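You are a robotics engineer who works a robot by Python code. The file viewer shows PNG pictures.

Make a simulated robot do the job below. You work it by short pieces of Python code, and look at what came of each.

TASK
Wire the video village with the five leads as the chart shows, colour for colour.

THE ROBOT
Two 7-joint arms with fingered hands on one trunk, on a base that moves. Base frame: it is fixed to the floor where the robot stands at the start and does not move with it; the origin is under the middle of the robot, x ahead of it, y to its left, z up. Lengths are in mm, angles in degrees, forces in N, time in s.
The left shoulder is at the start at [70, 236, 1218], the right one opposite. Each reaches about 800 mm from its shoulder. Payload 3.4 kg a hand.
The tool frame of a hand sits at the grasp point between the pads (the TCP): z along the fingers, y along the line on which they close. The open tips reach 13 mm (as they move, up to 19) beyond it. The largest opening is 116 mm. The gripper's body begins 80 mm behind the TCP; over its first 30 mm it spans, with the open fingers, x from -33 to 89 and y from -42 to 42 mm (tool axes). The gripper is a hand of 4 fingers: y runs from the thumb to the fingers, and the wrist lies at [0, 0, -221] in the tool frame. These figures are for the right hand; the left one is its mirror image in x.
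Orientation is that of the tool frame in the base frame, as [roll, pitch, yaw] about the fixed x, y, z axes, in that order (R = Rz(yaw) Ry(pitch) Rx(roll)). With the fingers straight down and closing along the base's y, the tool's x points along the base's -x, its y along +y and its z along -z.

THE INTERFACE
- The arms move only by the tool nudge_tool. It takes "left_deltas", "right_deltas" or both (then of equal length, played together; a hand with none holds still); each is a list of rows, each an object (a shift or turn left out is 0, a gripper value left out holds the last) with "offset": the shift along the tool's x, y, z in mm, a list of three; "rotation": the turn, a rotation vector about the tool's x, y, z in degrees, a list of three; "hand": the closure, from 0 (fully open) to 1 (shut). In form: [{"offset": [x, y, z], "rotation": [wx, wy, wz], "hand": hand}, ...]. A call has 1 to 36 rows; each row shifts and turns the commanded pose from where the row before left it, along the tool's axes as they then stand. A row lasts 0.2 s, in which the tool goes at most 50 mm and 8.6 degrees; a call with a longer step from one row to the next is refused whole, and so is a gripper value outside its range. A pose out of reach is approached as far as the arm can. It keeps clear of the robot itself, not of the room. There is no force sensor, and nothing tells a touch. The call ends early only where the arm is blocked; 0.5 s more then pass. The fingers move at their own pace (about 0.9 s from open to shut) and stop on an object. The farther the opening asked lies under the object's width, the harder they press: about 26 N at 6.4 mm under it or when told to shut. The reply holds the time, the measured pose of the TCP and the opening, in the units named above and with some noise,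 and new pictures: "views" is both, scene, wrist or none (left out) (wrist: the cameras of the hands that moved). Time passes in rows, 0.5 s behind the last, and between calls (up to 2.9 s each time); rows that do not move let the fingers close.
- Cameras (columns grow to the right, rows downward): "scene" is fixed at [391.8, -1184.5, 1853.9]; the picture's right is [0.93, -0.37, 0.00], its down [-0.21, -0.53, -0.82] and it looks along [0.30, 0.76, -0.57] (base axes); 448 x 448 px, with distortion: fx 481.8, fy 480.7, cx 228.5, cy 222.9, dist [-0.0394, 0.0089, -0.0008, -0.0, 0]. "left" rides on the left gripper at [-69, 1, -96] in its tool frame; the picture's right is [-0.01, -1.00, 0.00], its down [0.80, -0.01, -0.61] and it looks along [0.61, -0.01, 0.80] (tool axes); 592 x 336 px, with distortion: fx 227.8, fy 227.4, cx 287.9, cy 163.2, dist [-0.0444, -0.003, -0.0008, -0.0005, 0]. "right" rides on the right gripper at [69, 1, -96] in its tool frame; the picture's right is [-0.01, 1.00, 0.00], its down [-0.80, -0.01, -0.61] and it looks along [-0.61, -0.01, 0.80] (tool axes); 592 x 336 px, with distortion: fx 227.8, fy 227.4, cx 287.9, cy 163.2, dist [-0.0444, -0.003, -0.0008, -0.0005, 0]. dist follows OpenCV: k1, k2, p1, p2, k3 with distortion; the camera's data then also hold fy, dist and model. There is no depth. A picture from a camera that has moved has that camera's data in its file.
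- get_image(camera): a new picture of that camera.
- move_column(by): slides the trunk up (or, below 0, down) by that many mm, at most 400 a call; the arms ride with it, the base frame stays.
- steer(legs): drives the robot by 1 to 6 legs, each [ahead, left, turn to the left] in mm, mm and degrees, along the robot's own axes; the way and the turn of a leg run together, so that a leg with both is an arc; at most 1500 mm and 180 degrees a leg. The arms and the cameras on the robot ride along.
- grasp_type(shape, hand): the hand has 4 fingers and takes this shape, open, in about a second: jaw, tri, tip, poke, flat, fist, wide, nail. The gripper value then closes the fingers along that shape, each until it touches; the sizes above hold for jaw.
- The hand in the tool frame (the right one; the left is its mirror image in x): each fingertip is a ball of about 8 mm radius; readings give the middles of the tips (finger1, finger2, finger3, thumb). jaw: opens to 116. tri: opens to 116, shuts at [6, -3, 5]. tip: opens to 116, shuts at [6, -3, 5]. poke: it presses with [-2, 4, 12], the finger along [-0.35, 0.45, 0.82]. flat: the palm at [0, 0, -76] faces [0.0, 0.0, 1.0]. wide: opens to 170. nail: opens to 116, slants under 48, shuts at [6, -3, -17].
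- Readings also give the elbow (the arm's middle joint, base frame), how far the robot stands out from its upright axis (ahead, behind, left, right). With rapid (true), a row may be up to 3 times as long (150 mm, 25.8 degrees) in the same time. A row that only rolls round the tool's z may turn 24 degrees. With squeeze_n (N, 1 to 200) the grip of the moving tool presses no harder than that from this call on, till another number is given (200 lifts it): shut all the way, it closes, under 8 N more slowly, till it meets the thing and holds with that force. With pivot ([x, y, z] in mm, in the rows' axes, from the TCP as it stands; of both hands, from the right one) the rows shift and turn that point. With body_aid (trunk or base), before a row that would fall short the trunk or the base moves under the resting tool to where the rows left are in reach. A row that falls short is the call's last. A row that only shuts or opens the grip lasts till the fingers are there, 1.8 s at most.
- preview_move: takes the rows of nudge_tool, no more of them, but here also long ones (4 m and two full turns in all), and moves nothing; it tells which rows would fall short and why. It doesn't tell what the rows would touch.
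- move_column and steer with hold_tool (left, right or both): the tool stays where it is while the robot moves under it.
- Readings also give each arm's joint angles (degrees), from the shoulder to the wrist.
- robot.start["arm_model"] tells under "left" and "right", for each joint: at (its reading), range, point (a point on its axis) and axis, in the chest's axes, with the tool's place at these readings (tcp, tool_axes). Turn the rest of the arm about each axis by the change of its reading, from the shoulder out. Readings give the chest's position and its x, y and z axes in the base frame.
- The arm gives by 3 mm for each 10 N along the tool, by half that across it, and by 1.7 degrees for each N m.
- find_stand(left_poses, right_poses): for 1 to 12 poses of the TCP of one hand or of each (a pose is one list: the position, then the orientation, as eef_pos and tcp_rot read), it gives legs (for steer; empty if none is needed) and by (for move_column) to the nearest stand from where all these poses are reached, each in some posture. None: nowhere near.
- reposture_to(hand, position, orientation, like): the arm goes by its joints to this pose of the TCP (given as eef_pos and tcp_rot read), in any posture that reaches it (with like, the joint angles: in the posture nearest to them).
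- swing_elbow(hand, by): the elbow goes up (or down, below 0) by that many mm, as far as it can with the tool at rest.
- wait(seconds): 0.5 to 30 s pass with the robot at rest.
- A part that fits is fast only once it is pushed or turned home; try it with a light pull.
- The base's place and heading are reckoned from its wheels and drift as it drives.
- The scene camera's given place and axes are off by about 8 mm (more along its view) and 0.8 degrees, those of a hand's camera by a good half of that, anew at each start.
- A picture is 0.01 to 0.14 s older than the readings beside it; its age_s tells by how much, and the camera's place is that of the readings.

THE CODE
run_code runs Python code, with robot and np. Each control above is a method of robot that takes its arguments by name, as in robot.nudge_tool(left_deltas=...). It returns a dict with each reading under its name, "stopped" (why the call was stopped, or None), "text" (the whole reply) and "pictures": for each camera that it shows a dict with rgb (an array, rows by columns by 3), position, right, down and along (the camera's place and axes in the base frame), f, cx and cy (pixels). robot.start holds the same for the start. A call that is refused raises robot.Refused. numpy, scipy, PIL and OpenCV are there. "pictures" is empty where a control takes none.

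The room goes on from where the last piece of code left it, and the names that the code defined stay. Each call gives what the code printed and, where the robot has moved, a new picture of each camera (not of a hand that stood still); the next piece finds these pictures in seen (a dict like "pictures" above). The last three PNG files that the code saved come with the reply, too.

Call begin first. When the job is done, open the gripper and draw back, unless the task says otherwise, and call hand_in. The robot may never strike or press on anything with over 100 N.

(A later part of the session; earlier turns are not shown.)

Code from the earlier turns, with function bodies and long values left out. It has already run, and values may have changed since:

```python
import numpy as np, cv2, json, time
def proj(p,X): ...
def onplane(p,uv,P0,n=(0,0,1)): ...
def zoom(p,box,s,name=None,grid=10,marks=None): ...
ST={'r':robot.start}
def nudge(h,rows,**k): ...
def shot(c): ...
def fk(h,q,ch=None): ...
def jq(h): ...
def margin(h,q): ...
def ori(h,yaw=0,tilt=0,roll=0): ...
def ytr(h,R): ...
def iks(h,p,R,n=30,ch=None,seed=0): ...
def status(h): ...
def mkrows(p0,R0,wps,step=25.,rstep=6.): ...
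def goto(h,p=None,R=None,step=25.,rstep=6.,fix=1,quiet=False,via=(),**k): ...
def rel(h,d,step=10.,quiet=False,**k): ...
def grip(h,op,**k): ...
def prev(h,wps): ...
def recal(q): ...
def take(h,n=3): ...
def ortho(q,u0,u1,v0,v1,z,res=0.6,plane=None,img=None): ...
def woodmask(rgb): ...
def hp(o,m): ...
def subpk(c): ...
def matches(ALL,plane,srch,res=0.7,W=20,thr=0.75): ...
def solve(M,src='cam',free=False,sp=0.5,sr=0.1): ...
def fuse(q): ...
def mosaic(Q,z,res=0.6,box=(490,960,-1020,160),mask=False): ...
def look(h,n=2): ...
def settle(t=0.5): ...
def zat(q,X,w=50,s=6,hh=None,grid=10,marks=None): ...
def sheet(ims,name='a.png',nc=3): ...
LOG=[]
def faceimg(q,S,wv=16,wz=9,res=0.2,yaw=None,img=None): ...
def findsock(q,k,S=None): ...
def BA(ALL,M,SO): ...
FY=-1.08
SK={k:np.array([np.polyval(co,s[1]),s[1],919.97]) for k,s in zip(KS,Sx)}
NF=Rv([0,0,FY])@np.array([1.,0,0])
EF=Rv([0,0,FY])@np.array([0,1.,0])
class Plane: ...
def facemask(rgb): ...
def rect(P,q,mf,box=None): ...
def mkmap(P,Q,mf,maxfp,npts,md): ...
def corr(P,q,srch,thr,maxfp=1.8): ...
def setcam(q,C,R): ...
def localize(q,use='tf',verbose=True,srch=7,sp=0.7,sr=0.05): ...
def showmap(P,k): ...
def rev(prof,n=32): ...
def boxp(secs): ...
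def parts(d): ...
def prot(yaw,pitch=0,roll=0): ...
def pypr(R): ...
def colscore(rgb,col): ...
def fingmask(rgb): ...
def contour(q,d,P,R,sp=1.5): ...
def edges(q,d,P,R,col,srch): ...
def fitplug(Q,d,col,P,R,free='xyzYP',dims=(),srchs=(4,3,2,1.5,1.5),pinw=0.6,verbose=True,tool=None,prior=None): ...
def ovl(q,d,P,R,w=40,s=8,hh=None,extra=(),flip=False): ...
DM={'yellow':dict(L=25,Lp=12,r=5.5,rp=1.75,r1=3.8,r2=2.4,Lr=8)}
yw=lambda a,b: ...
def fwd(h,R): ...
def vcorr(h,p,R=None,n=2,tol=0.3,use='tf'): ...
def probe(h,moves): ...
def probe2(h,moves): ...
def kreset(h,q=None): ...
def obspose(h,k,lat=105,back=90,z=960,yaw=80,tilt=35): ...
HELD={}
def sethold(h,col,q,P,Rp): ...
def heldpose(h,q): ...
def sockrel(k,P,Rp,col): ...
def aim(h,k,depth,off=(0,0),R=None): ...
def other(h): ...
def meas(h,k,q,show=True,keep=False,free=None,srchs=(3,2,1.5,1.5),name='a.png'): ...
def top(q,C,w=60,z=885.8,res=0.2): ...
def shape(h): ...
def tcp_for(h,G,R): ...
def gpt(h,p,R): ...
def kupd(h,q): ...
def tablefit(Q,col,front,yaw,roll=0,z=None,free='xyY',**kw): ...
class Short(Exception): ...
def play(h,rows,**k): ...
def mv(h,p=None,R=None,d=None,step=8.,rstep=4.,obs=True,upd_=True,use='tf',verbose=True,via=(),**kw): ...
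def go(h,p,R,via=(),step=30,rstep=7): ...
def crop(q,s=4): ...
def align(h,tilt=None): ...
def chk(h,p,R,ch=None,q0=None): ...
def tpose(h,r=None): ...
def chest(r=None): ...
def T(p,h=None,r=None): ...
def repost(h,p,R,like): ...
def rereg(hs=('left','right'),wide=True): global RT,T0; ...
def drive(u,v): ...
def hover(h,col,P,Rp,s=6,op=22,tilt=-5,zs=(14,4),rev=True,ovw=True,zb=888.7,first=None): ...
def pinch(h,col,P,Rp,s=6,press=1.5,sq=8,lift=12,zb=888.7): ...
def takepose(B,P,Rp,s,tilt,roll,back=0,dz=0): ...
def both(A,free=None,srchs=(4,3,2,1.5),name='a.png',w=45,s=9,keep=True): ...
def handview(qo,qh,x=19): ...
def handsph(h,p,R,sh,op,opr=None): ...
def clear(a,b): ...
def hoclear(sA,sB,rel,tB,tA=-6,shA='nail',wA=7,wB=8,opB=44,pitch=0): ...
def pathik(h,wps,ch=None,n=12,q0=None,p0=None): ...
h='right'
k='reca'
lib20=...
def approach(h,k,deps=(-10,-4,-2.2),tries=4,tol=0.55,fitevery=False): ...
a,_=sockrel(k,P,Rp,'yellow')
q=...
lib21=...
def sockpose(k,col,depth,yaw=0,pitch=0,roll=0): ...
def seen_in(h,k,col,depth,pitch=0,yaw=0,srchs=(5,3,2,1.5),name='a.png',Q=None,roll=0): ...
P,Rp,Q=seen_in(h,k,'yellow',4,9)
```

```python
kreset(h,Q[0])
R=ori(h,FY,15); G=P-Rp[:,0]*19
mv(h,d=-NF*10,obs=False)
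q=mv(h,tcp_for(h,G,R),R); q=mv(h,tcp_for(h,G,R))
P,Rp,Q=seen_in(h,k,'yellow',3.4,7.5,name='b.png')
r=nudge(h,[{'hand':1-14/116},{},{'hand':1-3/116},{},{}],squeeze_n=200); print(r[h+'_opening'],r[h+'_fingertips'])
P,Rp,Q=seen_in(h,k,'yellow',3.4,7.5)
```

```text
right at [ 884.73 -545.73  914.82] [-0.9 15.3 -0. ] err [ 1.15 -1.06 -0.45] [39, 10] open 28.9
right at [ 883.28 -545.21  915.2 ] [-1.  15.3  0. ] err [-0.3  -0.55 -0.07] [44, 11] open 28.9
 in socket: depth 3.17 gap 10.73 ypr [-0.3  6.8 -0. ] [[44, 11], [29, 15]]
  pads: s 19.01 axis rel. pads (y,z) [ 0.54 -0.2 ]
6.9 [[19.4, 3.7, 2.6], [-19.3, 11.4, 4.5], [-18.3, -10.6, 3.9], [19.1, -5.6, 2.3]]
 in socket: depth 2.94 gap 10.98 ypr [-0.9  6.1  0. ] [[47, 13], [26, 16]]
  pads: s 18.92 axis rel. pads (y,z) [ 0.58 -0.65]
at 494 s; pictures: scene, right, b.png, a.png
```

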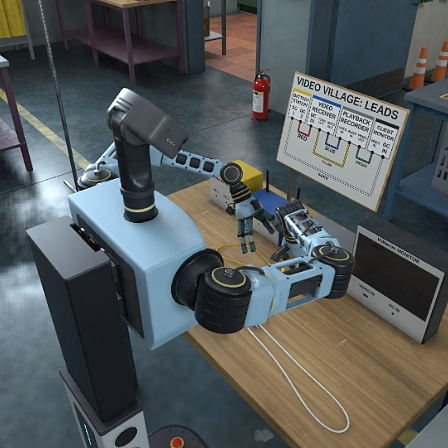

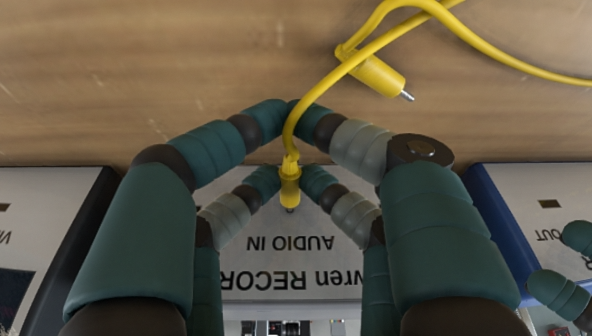

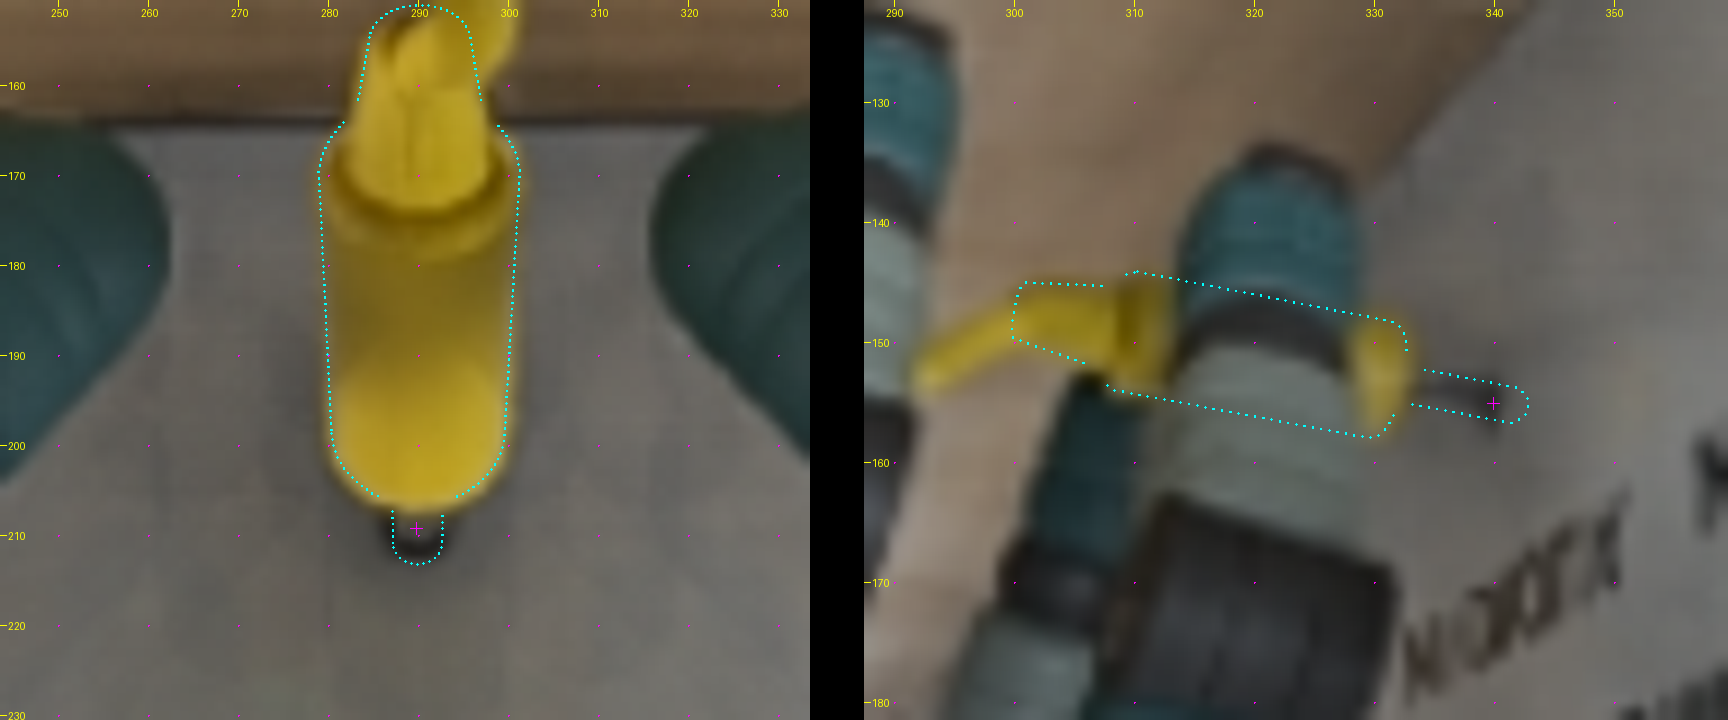

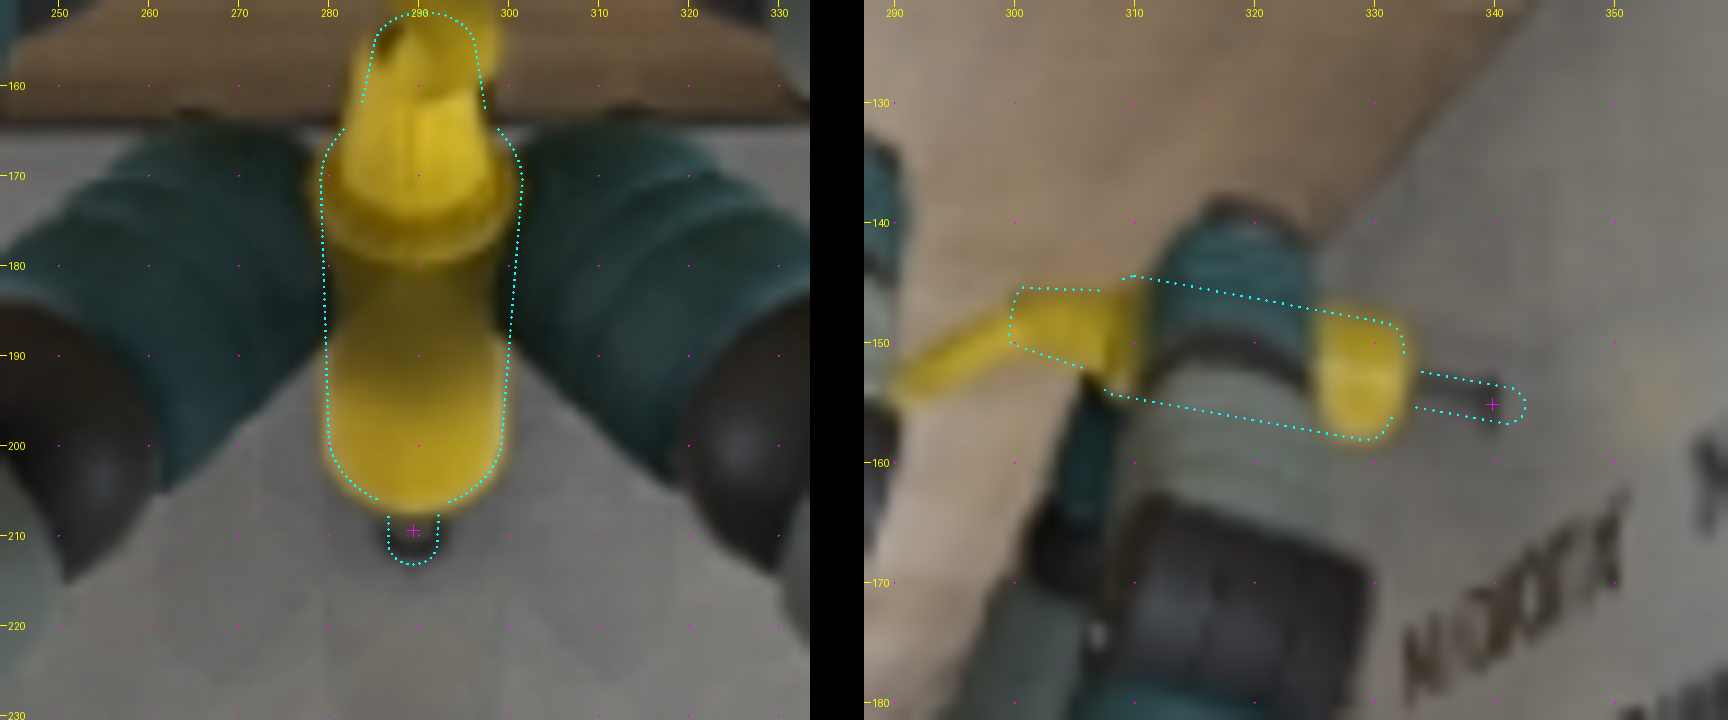

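```python
sethold(h,'yellow',Q[0],P,Rp); kreset(h,Q[0])
R=align(h); q=mv(h,aim(h,k,3,R=R),R,upd_=False)
P,Rp,Q=seen_in(h,k,'yellow',3,0,name='b.png'); dep=3
for d in [6,9,12]:
    q=mv(h,aim(h,k,d),step=1.5,upd_=False)
    P,Rp,Q=seen_in(h,k,'yellow',dep+1.5,0,Q=[q,localize(look(other(h)),verbose=False)]); dep=sockrel(k,P,Rp,'yellow')[0][0]
    if d-dep>5: break
print(ST['r']['right_fingertips'])
```

```text
right at [ 882.23 -545.23  920.85] [-0.4  9.2  0.1] err [-0.73  0.51  0.35] [53, 11] open 5.9
 in socket: depth 2.48 gap 11.52 ypr [-0.6 -0.4  0. ] [[54, 10], [29, 16]]
  pads: s 19.11 axis rel. pads (y,z) [ 0.51 -0.43]
right at [ 884.38 -545.63  920.45] [-0.4  9.1  0.1] err [-1.58  0.17 -0.06] [50, 15] open 6.4
 in socket: depth 3.97 gap 10.03 ypr [-0.1  0.8  0. ] [[50, 15], [30, 12]]
  pads: s 18.49 axis rel. pads (y,z) [ 0.58 -0.34]
right at [ 887.51 -545.75  920.83] [-0.4  9.1  0. ] err [-1.44  0.11  0.33] [49, 9] open 6.4
 in socket: depth 7.39 gap 6.6 ypr [ 0.2 -0.3  0. ] [[49, 9], [29, 13]]
  pads: s 18.76 axis rel. pads (y,z) [ 0.53 -0.38]
right at [ 889.12 -545.45  920.74] [-0.4  9.1  0. ] err [-2.84  0.46  0.23] [48, 12] open 6.4
 in socket: depth 8.46 gap 5.54 ypr [1.  0.2 0. ] [[48, 12], [29, 14]]
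  pads: s 18.23 axis rel. pads (y,z) [-0.09 -0.35]
[[19.4, 3.7, 2.6], [-19.3, 11.4, 4.5], [-18.3, -10.6, 3.9], [18.7, -7.8, 1.9]]
at 498 s; pictures: scene, right, b.png, a.png
```

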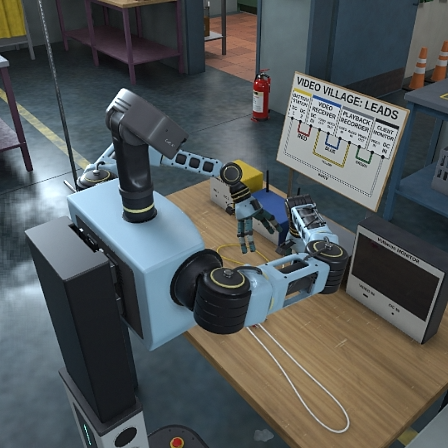

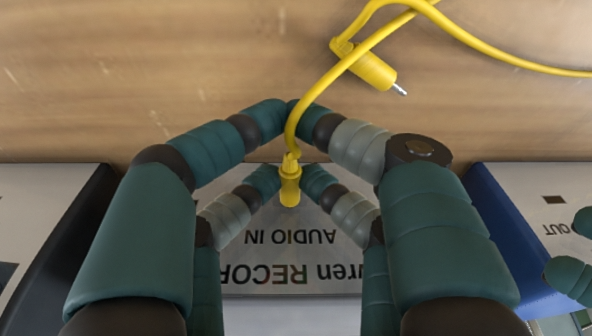

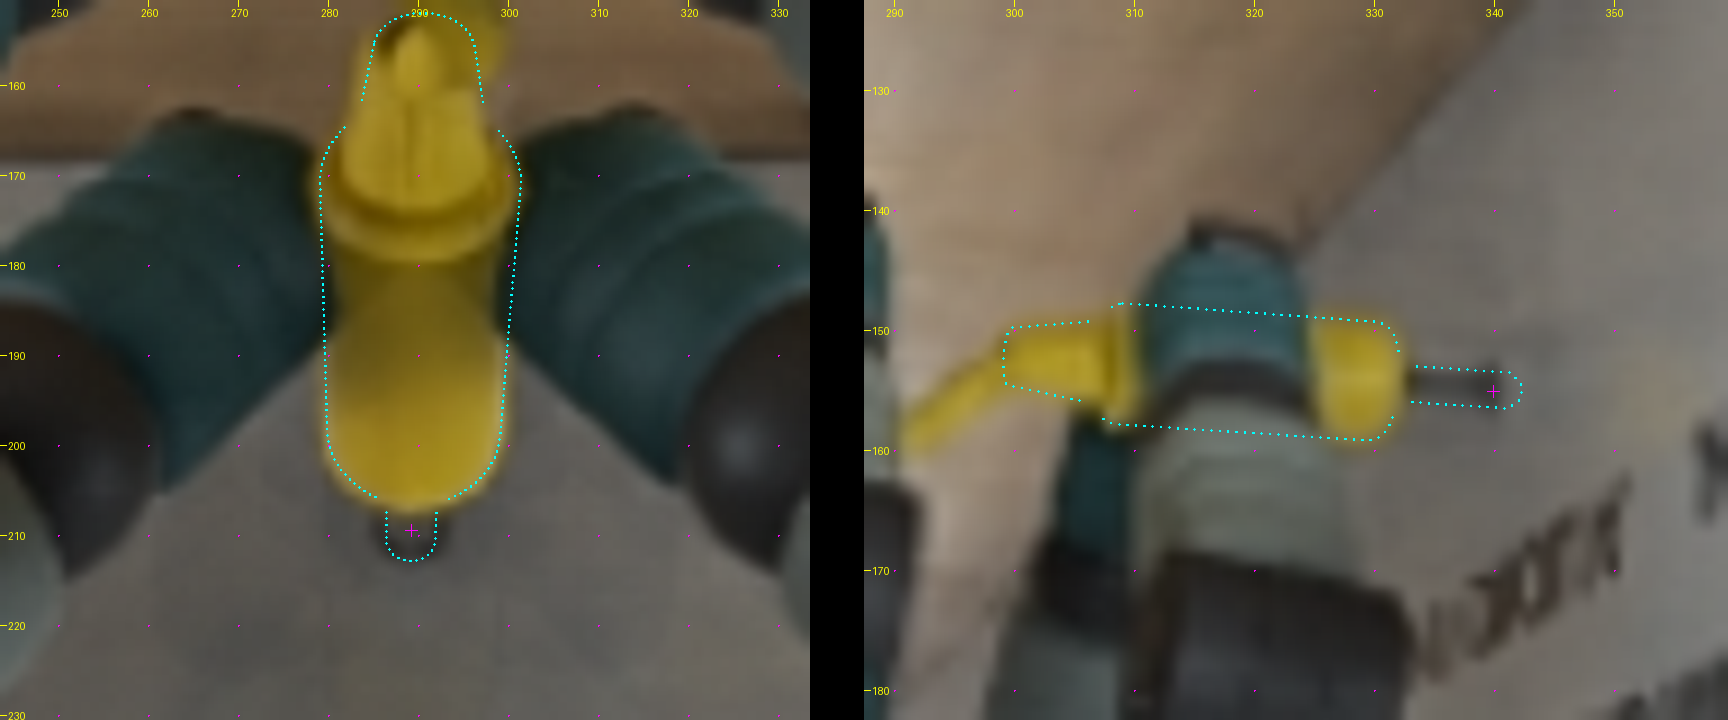

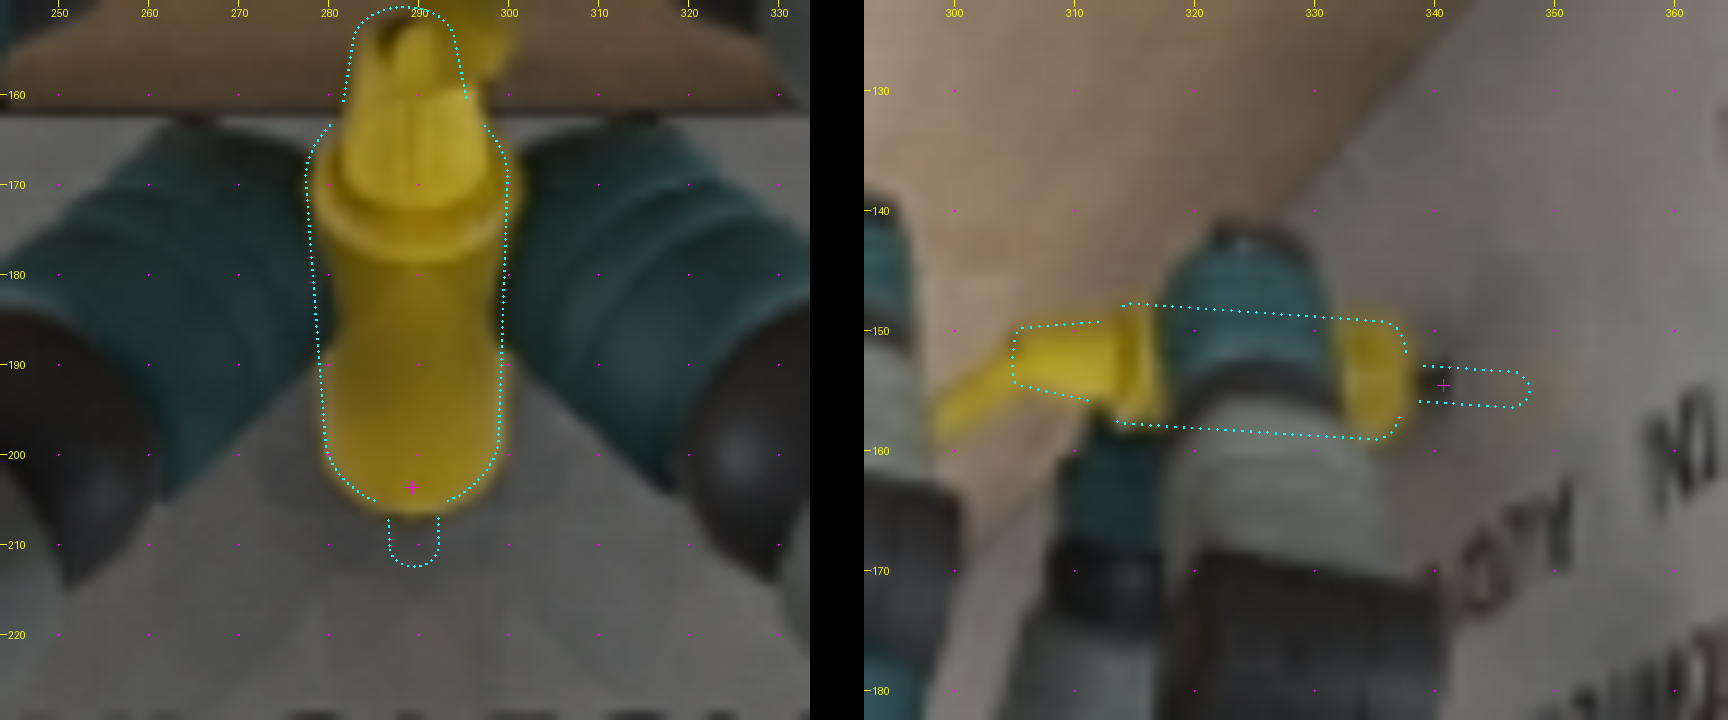

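```python
L=[x for x in LOG if x.get('h')=='left'][-4:]
for x in L:
    a=localize(dict(x),'t',verbose=False); b=localize(dict(x),'f',verbose=False,sp=2); print(a['tp'].round(2),b['tp'].round(2),a['loc'][1],b['loc'][1],x['tp'].round(2))
sheet([np.array(zoom(x,(300,110,400,210),5)) for x in L],nc=4)
```

```text
[ 844.88 -418.4   966.24] [ 844.69 -418.69  966.07] [29] [16] [ 844.74 -418.64  966.03]
[ 844.46 -418.42  966.28] [ 844.32 -418.64  966.17] [30] [12] [ 844.38 -418.6   966.11]
[ 844.38 -418.33  966.41] [ 844.2  -418.54  966.33] [29] [13] [ 844.3  -418.51  966.24]
[ 843.93 -418.58  966.61] [ 843.76 -418.6   966.56] [29] [14] [ 843.84 -418.6   966.5 ]
at 498 s; pictures: a.png
```

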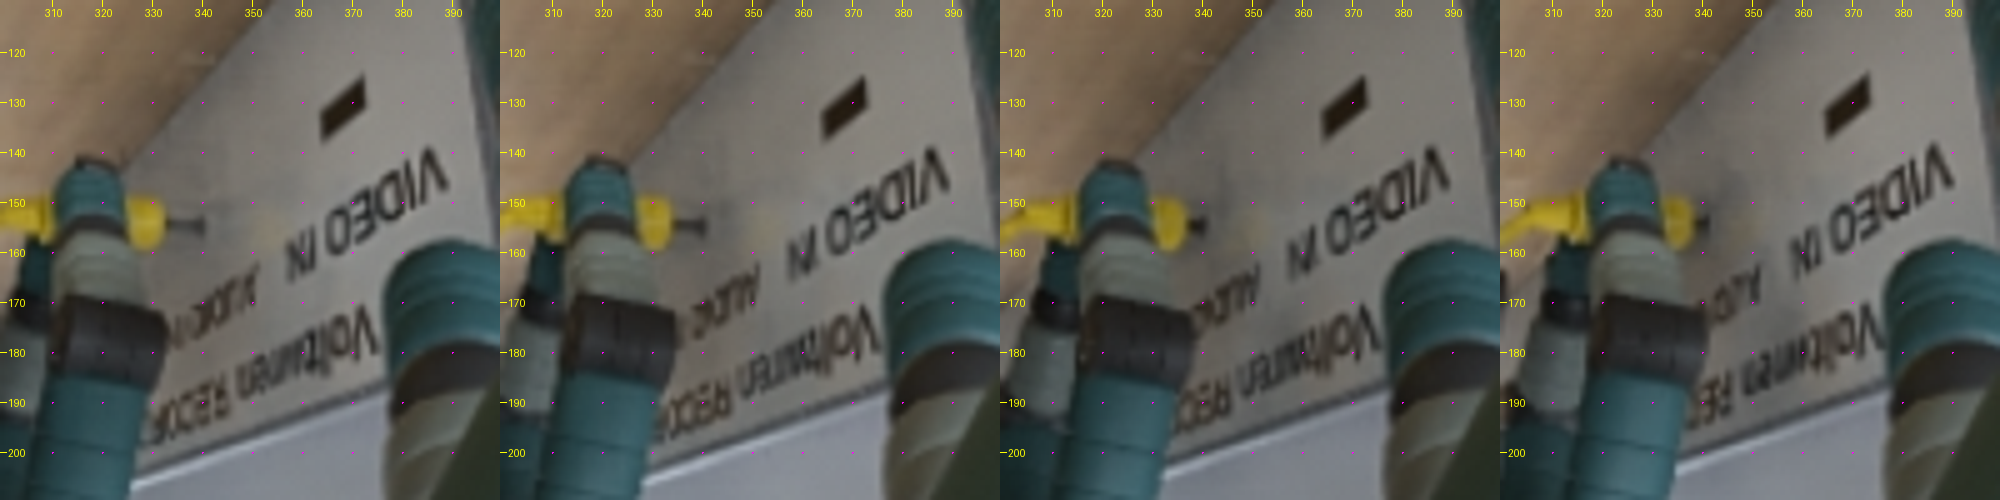

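```python
lib22 = r'''
def pushto(h,k,ds,dep,maxlag=7,stopgap=0.5):
    col=HELD[h]['col']
    for d in ds:
        q=mv(h,aim(h,k,d),step=1.5,upd_=False)
        g=min(DM[col]['Lp'],sockrel(k,*heldpose(h,q),col)[0][0]-0.7)
        P,Rp,Q=seen_in(h,k,col,g,0,Q=[q,localize(look(other(h)),verbose=False)],srchs=(3,2,1.5)); dep=sockrel(k,P,Rp,col)[0][0]
        if d-dep>maxlag or DM[col]['Lp']-dep<stopgap: break
    print(ST['r'][h+'_fingertips']); return P,Rp,Q
'''
open('lib22.py','w').write(lib22); exec(lib22)
P,Rp,Q=pushto(h,k,[14.5,16.5,18.5],8.5)
```

```text
right at [ 890.05 -545.23  921.37] [-0.4  9.   0. ] err [-4.41  0.73  0.87] [49, 13] open 6.4
 in socket: depth 9.25 gap 4.74 ypr [-1.  -1.7  0. ] [[49, 13], [29, 14]]
  pads: s 18.09 axis rel. pads (y,z) [ 0.46 -0.47]
right at [ 892.89 -545.5   920.83] [-0.4  9.   0.1] err [-3.57  0.49  0.33] [48, 12] open 6.4
 in socket: depth 12.1 gap 1.9 ypr [-0.5 -0.9  0. ] [[48, 12], [26, 13]]
  pads: s 18.09 axis rel. pads (y,z) [ 0.44 -0.64]
right at [ 894.41 -545.53  921.31] [-0.4  9.   0. ] err [-4.04  0.5   0.8 ] [47, 11] open 6.4
 in socket: depth 13.49 gap 0.51 ypr [-0.9 -1.2  0. ] [[47, 11], [28, 13]]
  pads: s 17.96 axis rel. pads (y,z) [ 0.56 -0.3 ]
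[[19.4, 3.7, 2.6], [-19.3, 11.4, 4.5], [-18.3, -10.6, 3.9], [18.7, -7.8, 1.9]]
at 501 s; pictures: scene, right, a.png
```

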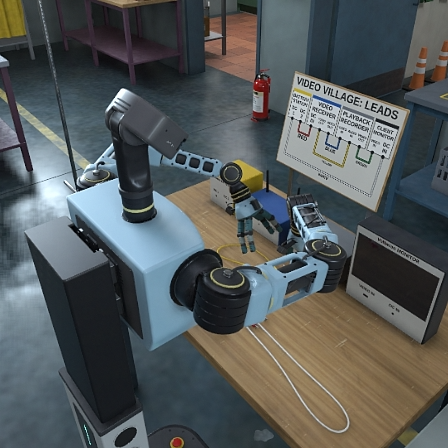

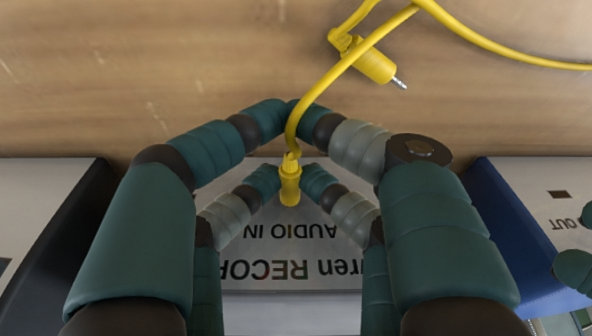

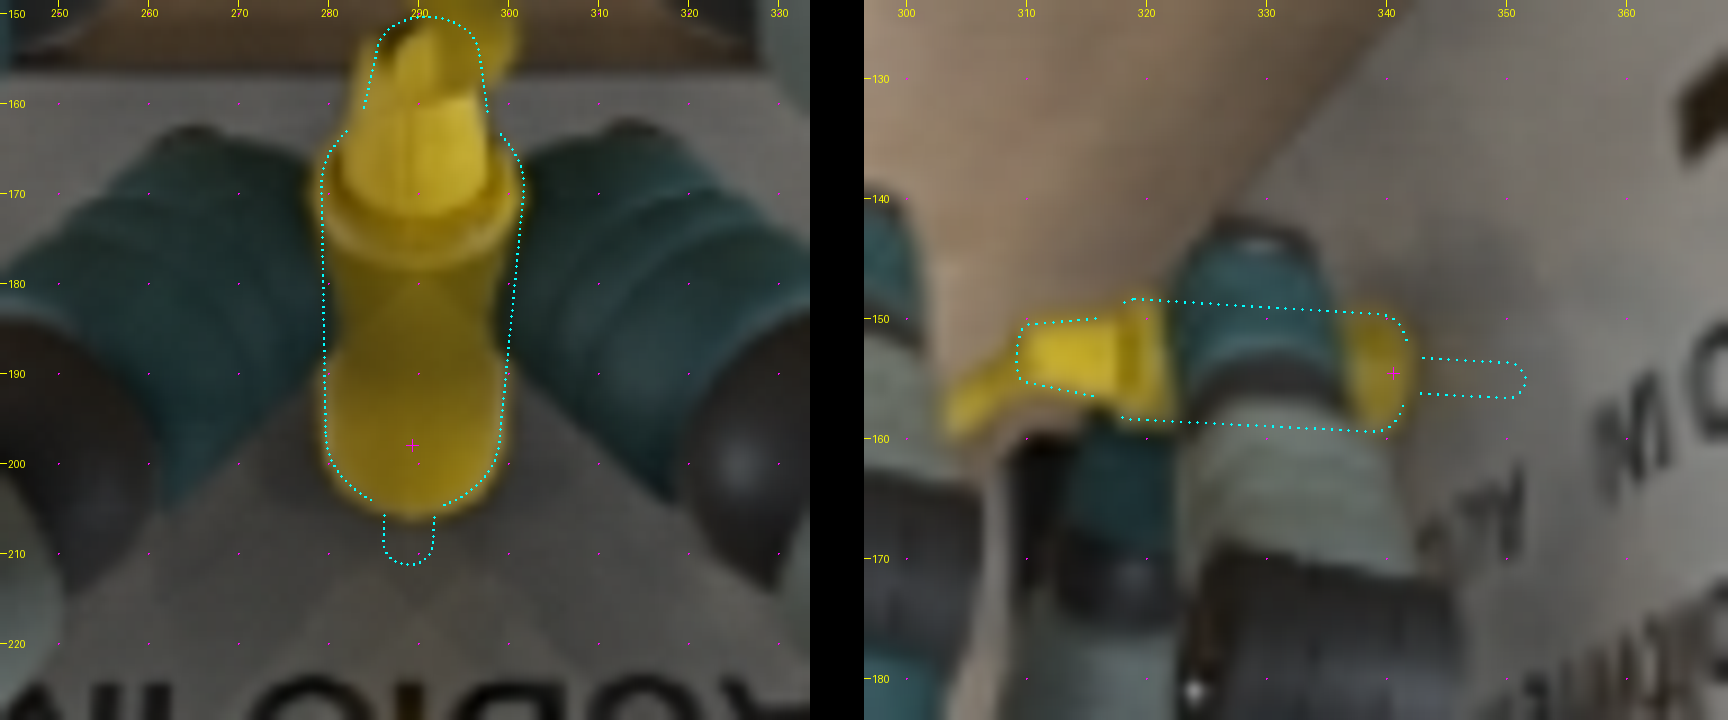

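```python
P,Rp,Q=pushto(h,k,[20.5],13.5)
print('ease'); P,Rp,Q=pushto(h,k,[15],14)
print('pull'); P,Rp,Q=pushto(h,k,[13],14)
```

```text
right at [ 895.45 -545.36  920.98] [-0.4  8.9  0. ] err [-5.01  0.71  0.48] [43, 10] open 6.4
 in socket: depth 13.72 gap 0.27 ypr [-0.7 -1.1  0. ] [[43, 10], [26, 13]]
  pads: s 17.16 axis rel. pads (y,z) [ 0.33 -0.53]
[[19.4, 3.7, 2.6], [-19.3, 11.4, 4.5], [-18.3, -10.6, 3.9], [18.7, -7.8, 1.9]]
ease
right at [ 894.48 -545.46  920.98] [-0.4  9.2  0.1] err [-0.47  0.5   0.48] [43, 12] open 6.4
 in socket: depth 13.74 gap 0.26 ypr [-1.1 -0.4  0. ] [[43, 12], [27, 12]]
  pads: s 18.14 axis rel. pads (y,z) [ 0.51 -0.24]
[[19.4, 3.7, 2.6], [-19.3, 11.4, 4.5], [-18.3, -10.6, 3.9], [18.7, -7.8, 1.9]]
pull
right at [ 894.04 -545.74  920.92] [-0.4  9.2  0. ] err [1.09 0.18 0.42] [44, 9] open 6.4
 in socket: depth 13.62 gap 0.38 ypr [-0.5 -0.7  0. ] [[44, 9], [27, 13]]
  pads: s 18.45 axis rel. pads (y,z) [ 0.64 -0.38]
[[19.4, 3.7, 2.6], [-19.3, 11.4, 4.5], [-18.3, -10.6, 3.9], [18.7, -7.8, 1.9]]
at 503 s; pictures: scene, a.png
```

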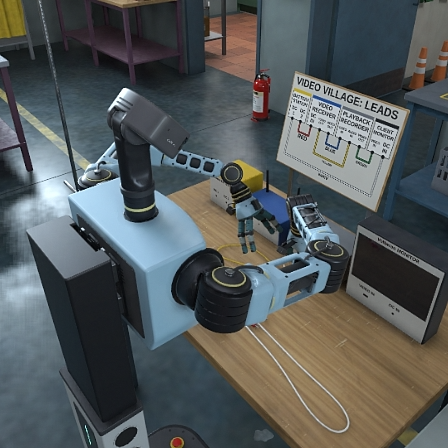

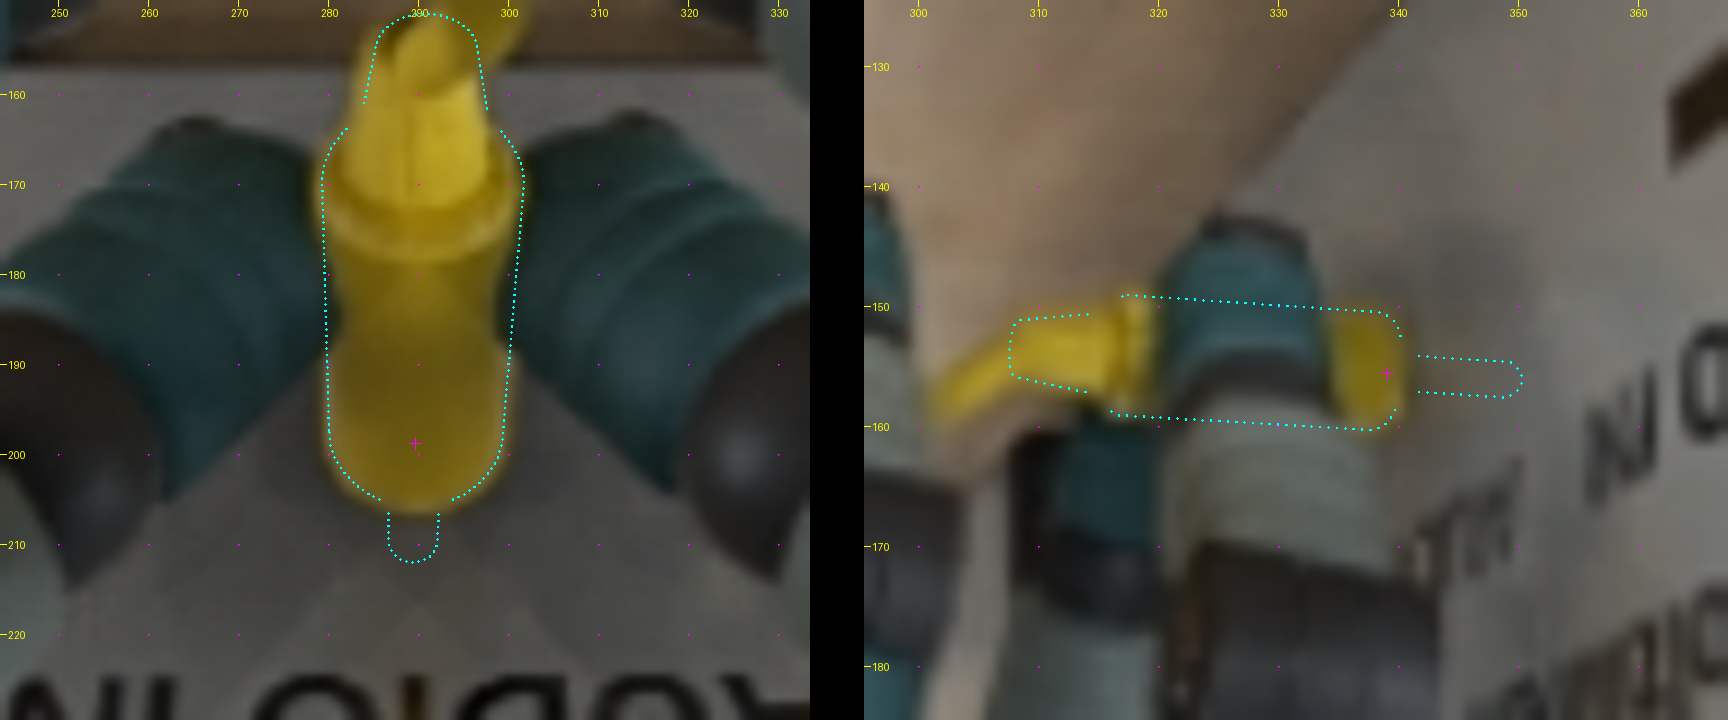

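```python
mv(h,aim(h,k,14.5),obs=False); grip(h,38); 
q=mv(h,d=-NF*6+[0,0,4],upd_=False)
P,Rp,Q=seen_in(h,k,'yellow',13.7,0,srchs=(3,2,1.5),name='b.png')
mv(h,d=-NF*10+[0,0,50],obs=False); grip(h,116)
go('left',(770,-290,1010),ori('left',-60,20))
go(h,(790,-500,1000),ori(h,20,-5)); q=localize(look(h))
sheet([top(q,(810,-430),130,res=0.3)])
```

```text
right at [ 888.31 -545.4   924.79] [-0.4  9.3  0. ] err [-0.15  0.45  0.29] [46, 9] open 39.0
 in socket: depth 13.66 gap 0.34 ypr [ 0.2 -1.1 -0. ] [[46, 9], [29, 12]]
  pads: s 24.31 axis rel. pads (y,z) [0.27 3.3 ]
left p [ 771.3 -291.8 1008.1] ytr [-59.8  20.    0.2] open 114.8 q [100.4, 78.5, -108.0, 120.7, 93.9, -63.1, -109.3] elb [ 489.  -47. 1260.] chest [ 335. -541. 1253.] t 510.5
right p [ 789.1 -498.7 1001.6] ytr [20.2 -5.1 -0.1] open 115.7 q [82.3, 3.2, -86.2, 73.5, 85.4, -94.2, -40.4] elb [ 675. -767. 1220.] chest [ 335. -539. 1258.] t 511.8
loc right [ 0.15  0.99  0.32  0.02 -0.03  0.02] [141, 29] 0.09 tcp [ 789.84 -497.25 1002.06] [20.17 -5.07 -0.06]
at 512 s; pictures: scene, right, left, b.png, a.png
```

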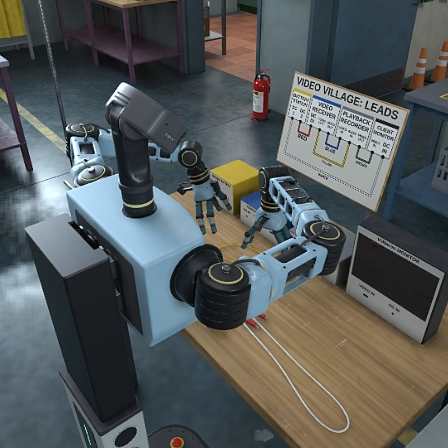

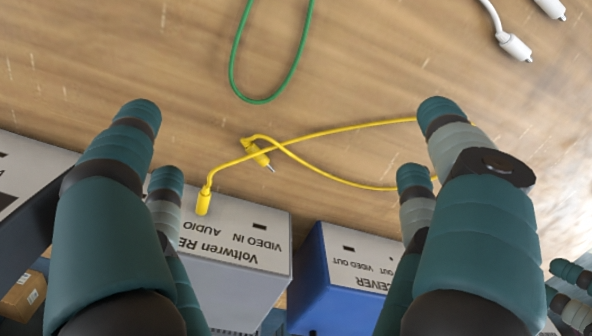

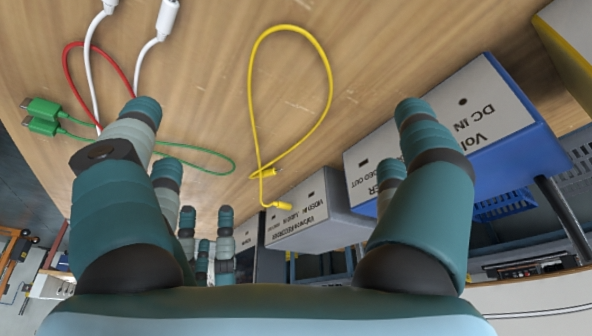

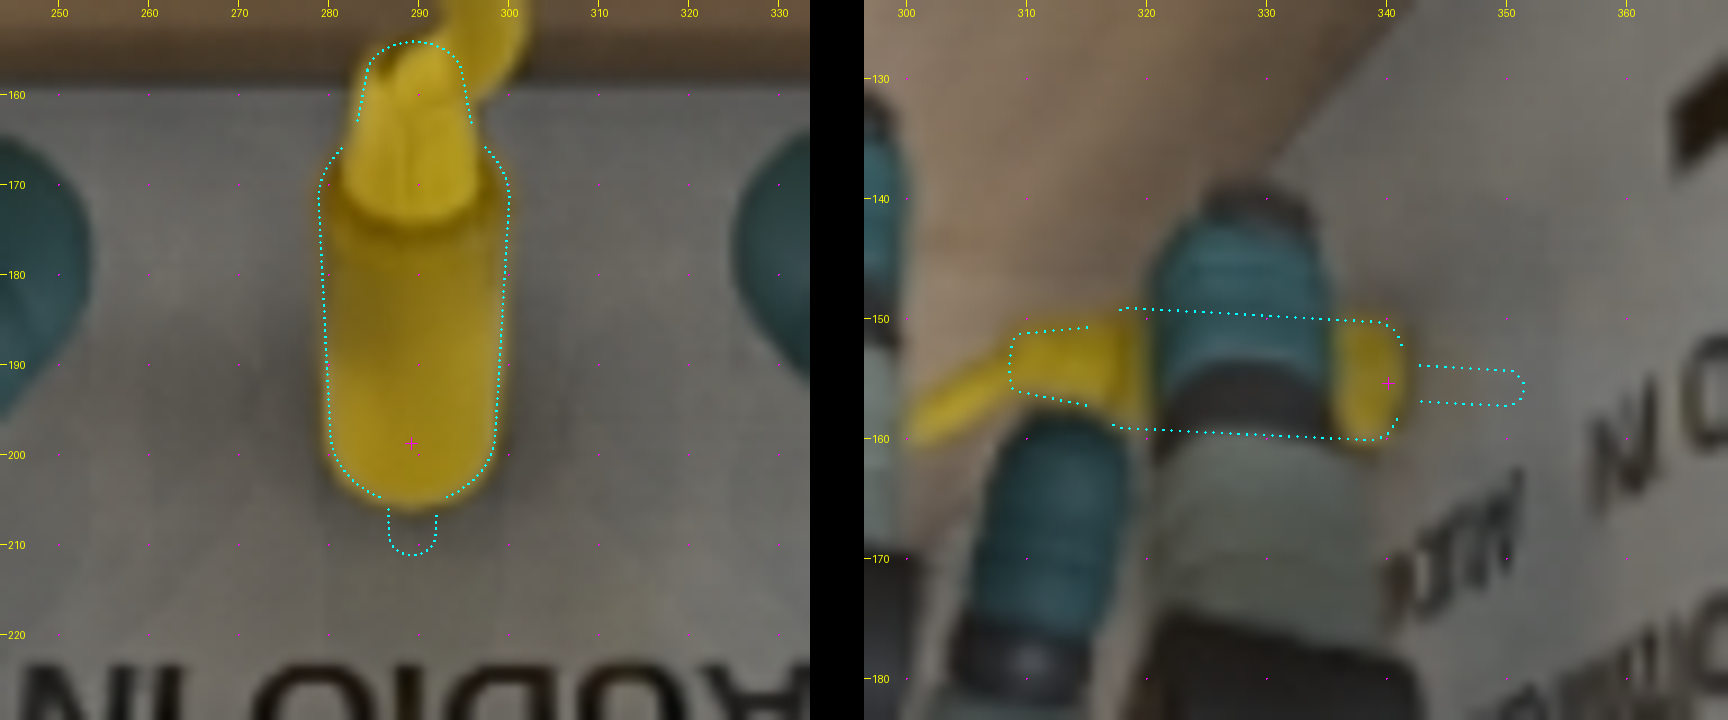

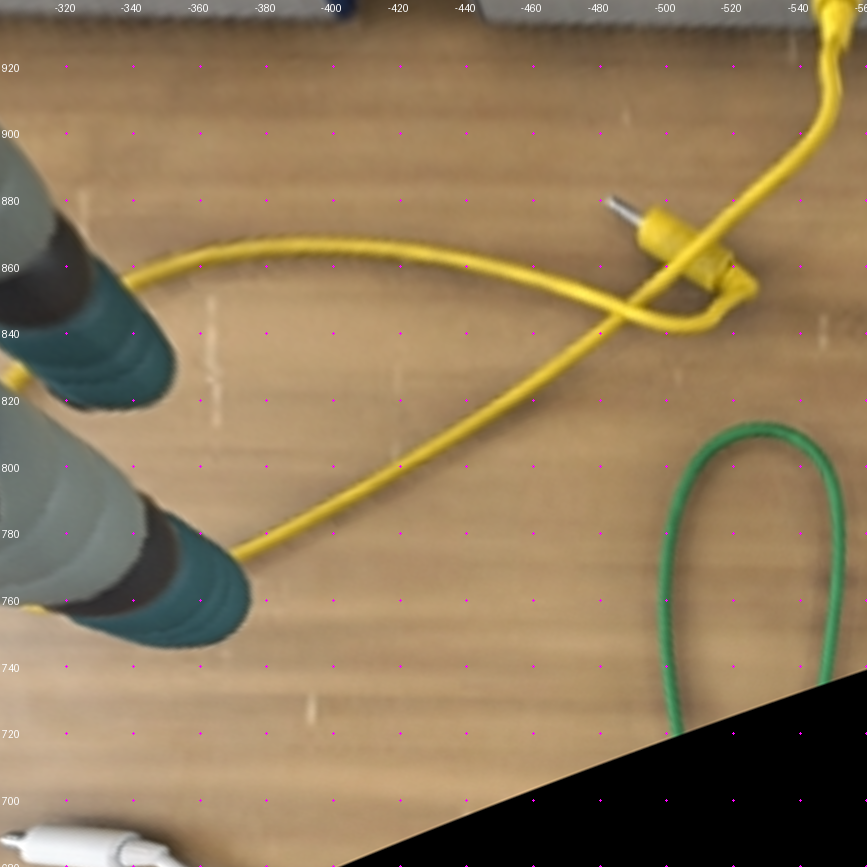

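```python
go('right',(820,-520,960),ori('right',10,0)); qa=localize(look('right'))
go('left',(835,-385,960),ori('left',-85,25)); qb=localize(look('left'))
C=np.array([855,-505,890.])
sheet([zat(qa,C,70,6,55),zat(qb,C,60,7,47)])
```

```text
right p [ 821.  -520.   962.9] ytr [ 9.8 -0.1  0.1] open 115.7 q [78.7, 7.2, -88.2, 73.7, 79.0, -87.0, -33.7] elb [ 671. -790. 1205.] chest [ 335. -540. 1258.] t 512.8
loc right [ 0.88  1.13 -0.3  -0.03  0.01  0.01] [76, 14] 0.08 tcp [ 821.31 -518.5   961.86] [ 9.81 -0.02  0.05]
left p [ 833.9 -381.6  959.2] ytr [-85.3  24.8  -0.3] open 114.8 q [89.0, 52.0, -105.7, 95.0, 107.6, -56.1, -140.0] elb [ 597. -112. 1248.] chest [ 335. -541. 1260.] t 514.5
loc left [-0.21 -0.58 -0.21 -0.05 -0.02  0.02] [44, 8] 0.12 tcp [ 834.75 -381.77  959.56] [-85.28  24.99  -0.26]
at 515 s; pictures: scene, right, left, a.png
```

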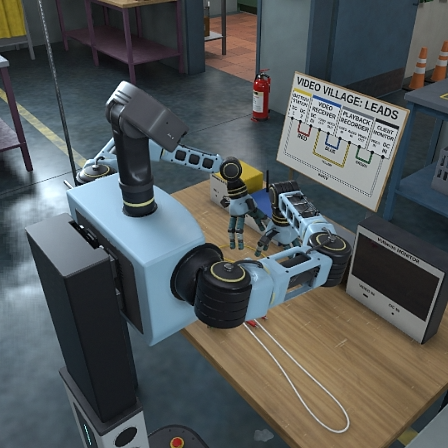

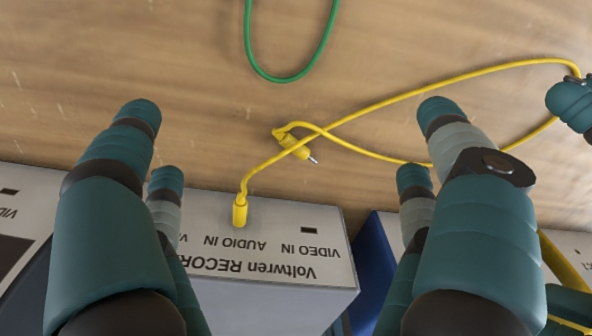

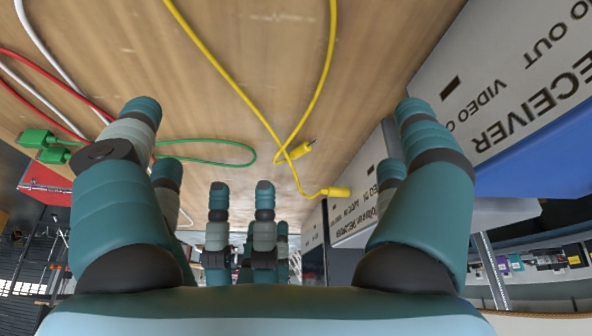

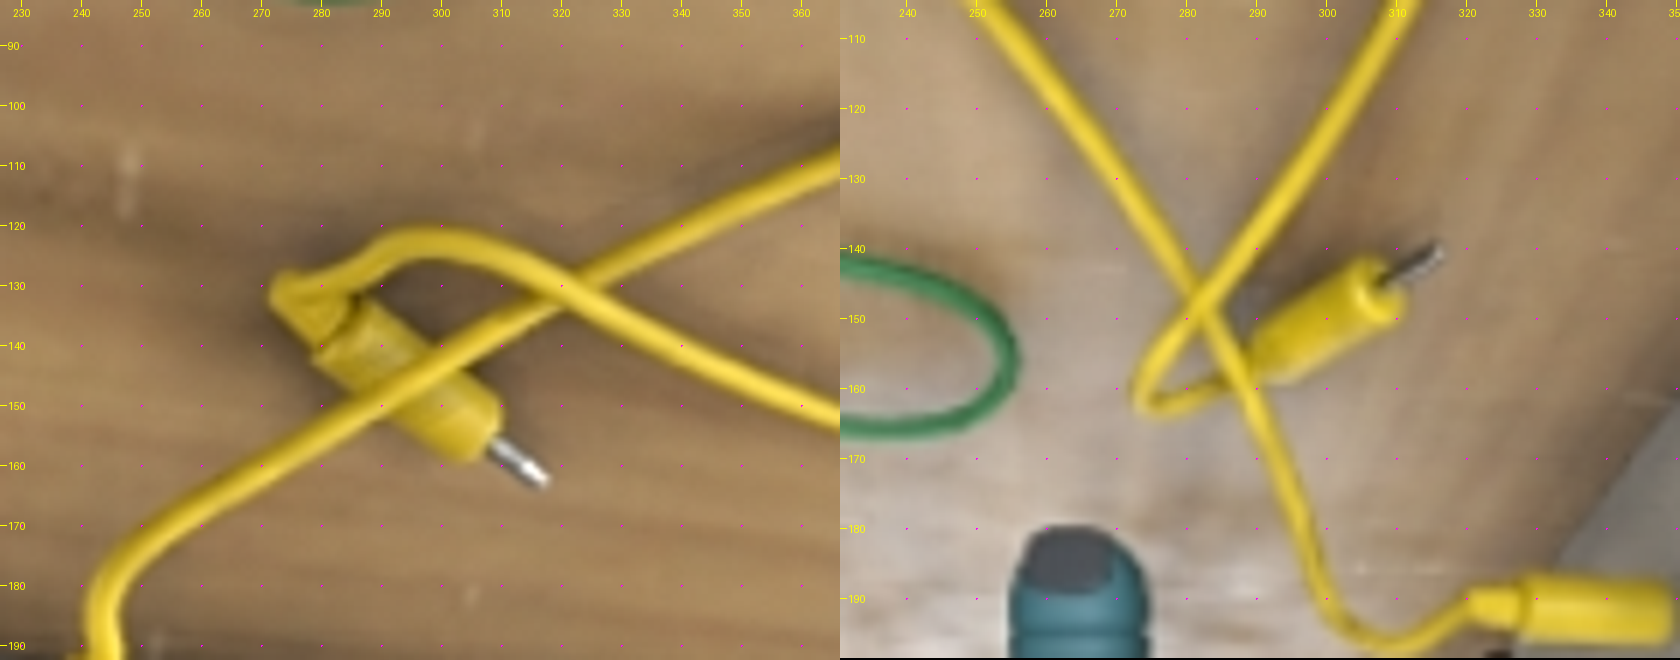

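```python
lib23 = r'''
def curve3d(qa,ptsa,qb,polyb,zr=(880,960)):
    polyb=np.array(polyb,float); pb=np.vstack([np.linspace(a,b,40) for a,b in zip(polyb[:-1],polyb[1:])]); out=[]
    for p in ptsa:
        zs=np.arange(*zr,0.25); X=np.array([onplane(qa,np.array(p,float),float(z)) for z in zs]); uv=proj(qb,X)
        d=np.linalg.norm(uv[:,None]-pb[None],axis=2).min(1); i=d.argmin(); out.append(np.r_[X[i],d[i]])
    return np.array(out)
'''
open('lib23.py','w').write(lib23); exec(lib23)
A3=curve3d(qa,[(287,128),(297,123),(310,125.5),(322,131),(340,140),(360,149)],qb,[(286,159),(275,162.5),(273.5,159),(282,147.5),(300,122),(311,105)])
B3=curve3d(qa,[(250,173),(270,160.5),(295,146),(322,131),(345,118),(365,109)],qb,[(250,105),(270,131),(282,148),(290,162),(298,183),(303,193)])
print(A3,B3)
PA,RA=tablefit([qa,qb],'yellow',onplane(qa,np.array((306,155.)),885.8)[:2],60,free='xyzYP',srchs=(6,4,3,2,1.5))
```

```text
[[ 843.82 -515.75  895.      0.03]
 [ 835.85 -509.62  900.      0.06]
 [ 838.79 -498.84  895.25    0.06]
 [ 842.38 -488.43  894.5     0.05]
 [ 852.78 -469.08  886.25    0.06]
 [ 836.53 -467.09  923.      0.1 ]] [[ 870.4  -539.04  921.75    0.09]
 [ 862.72 -525.61  913.75    0.22]
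 [ 854.12 -507.88  902.75    0.09]
 [ 842.65 -488.3   894.      0.11]
 [ 831.45 -471.99  888.5     0.21]
 [ 822.94 -457.76  885.25    0.33]]
plug [ 872.45 -494.27  885.56] [56.9 -0.6 -0. ] tip [ 880.1  -482.54  885.42] n [62, 37] res 0.28 sd [0.13 0.13 0.18 0.57 0.88] {}
at 515 s; pictures: none, as the robot has not moved
```

```python
go('right',(780,-720,1020),ori('right',30,10))
h='left'; grip(h,10)
R=ori(h,-113,-15); G=np.array([853,-468,890.3])
print(pathik(h,[(tcp_for(h,G+[0,0,50],R),R),(tcp_for(h,G,R),R),(tcp_for(h,[800,-510,905],R),R)]))
go(h,tcp_for(h,G+[0,0,45],R),R)
q=mv(h,tcp_for(h,G+[0,0,22],R),R); q1=q
q=mv(h,tcp_for(h,G+[0,0,10],R),R)
sheet([zat(x,G,70,6,60,marks=[proj(x,a[:3]) for a in A3[:5]]) for x in (q1,q)])
```

```text
right p [ 781.4 -717.9 1012.7] ytr [30.  10.1  0.1] open 115.7 q [79.1, 56.0, -83.4, 118.1, 78.1, -81.8, -58.5] elb [ 571. -995. 1232.] chest [ 335. -542. 1262.] t 517.6
{'q': array([  81.,   12., -103.,   83.,   73.,  -86., -128.]), 'marg': np.float64(29.0), 'err': np.float64(0.0), 'dq': np.float64(5.0), 'j6min': np.float64(60.0), 'j4min': np.float64(72.0)}
left p [ 858.4 -451.6  946.4] ytr [-113.2  -14.8    0.4] open 10.9 q [97.0, 14.4, -116.0, 80.2, 89.5, -77.0, -137.1] elb [ 674. -264. 1275.] chest [ 336. -542. 1253.] t 523.1
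left at [ 859.84 -450.17  921.71] [-112.8  -14.9    0. ] err [0.1  1.96 0.34] [32, 14] open 10.9
left at [ 860.34 -452.67  909.39] [-112.8  -14.9   -0. ] err [ 0.6  -0.54  0.02] [26, 13] open 10.9
at 526 s; pictures: scene, right, left, a.png
```

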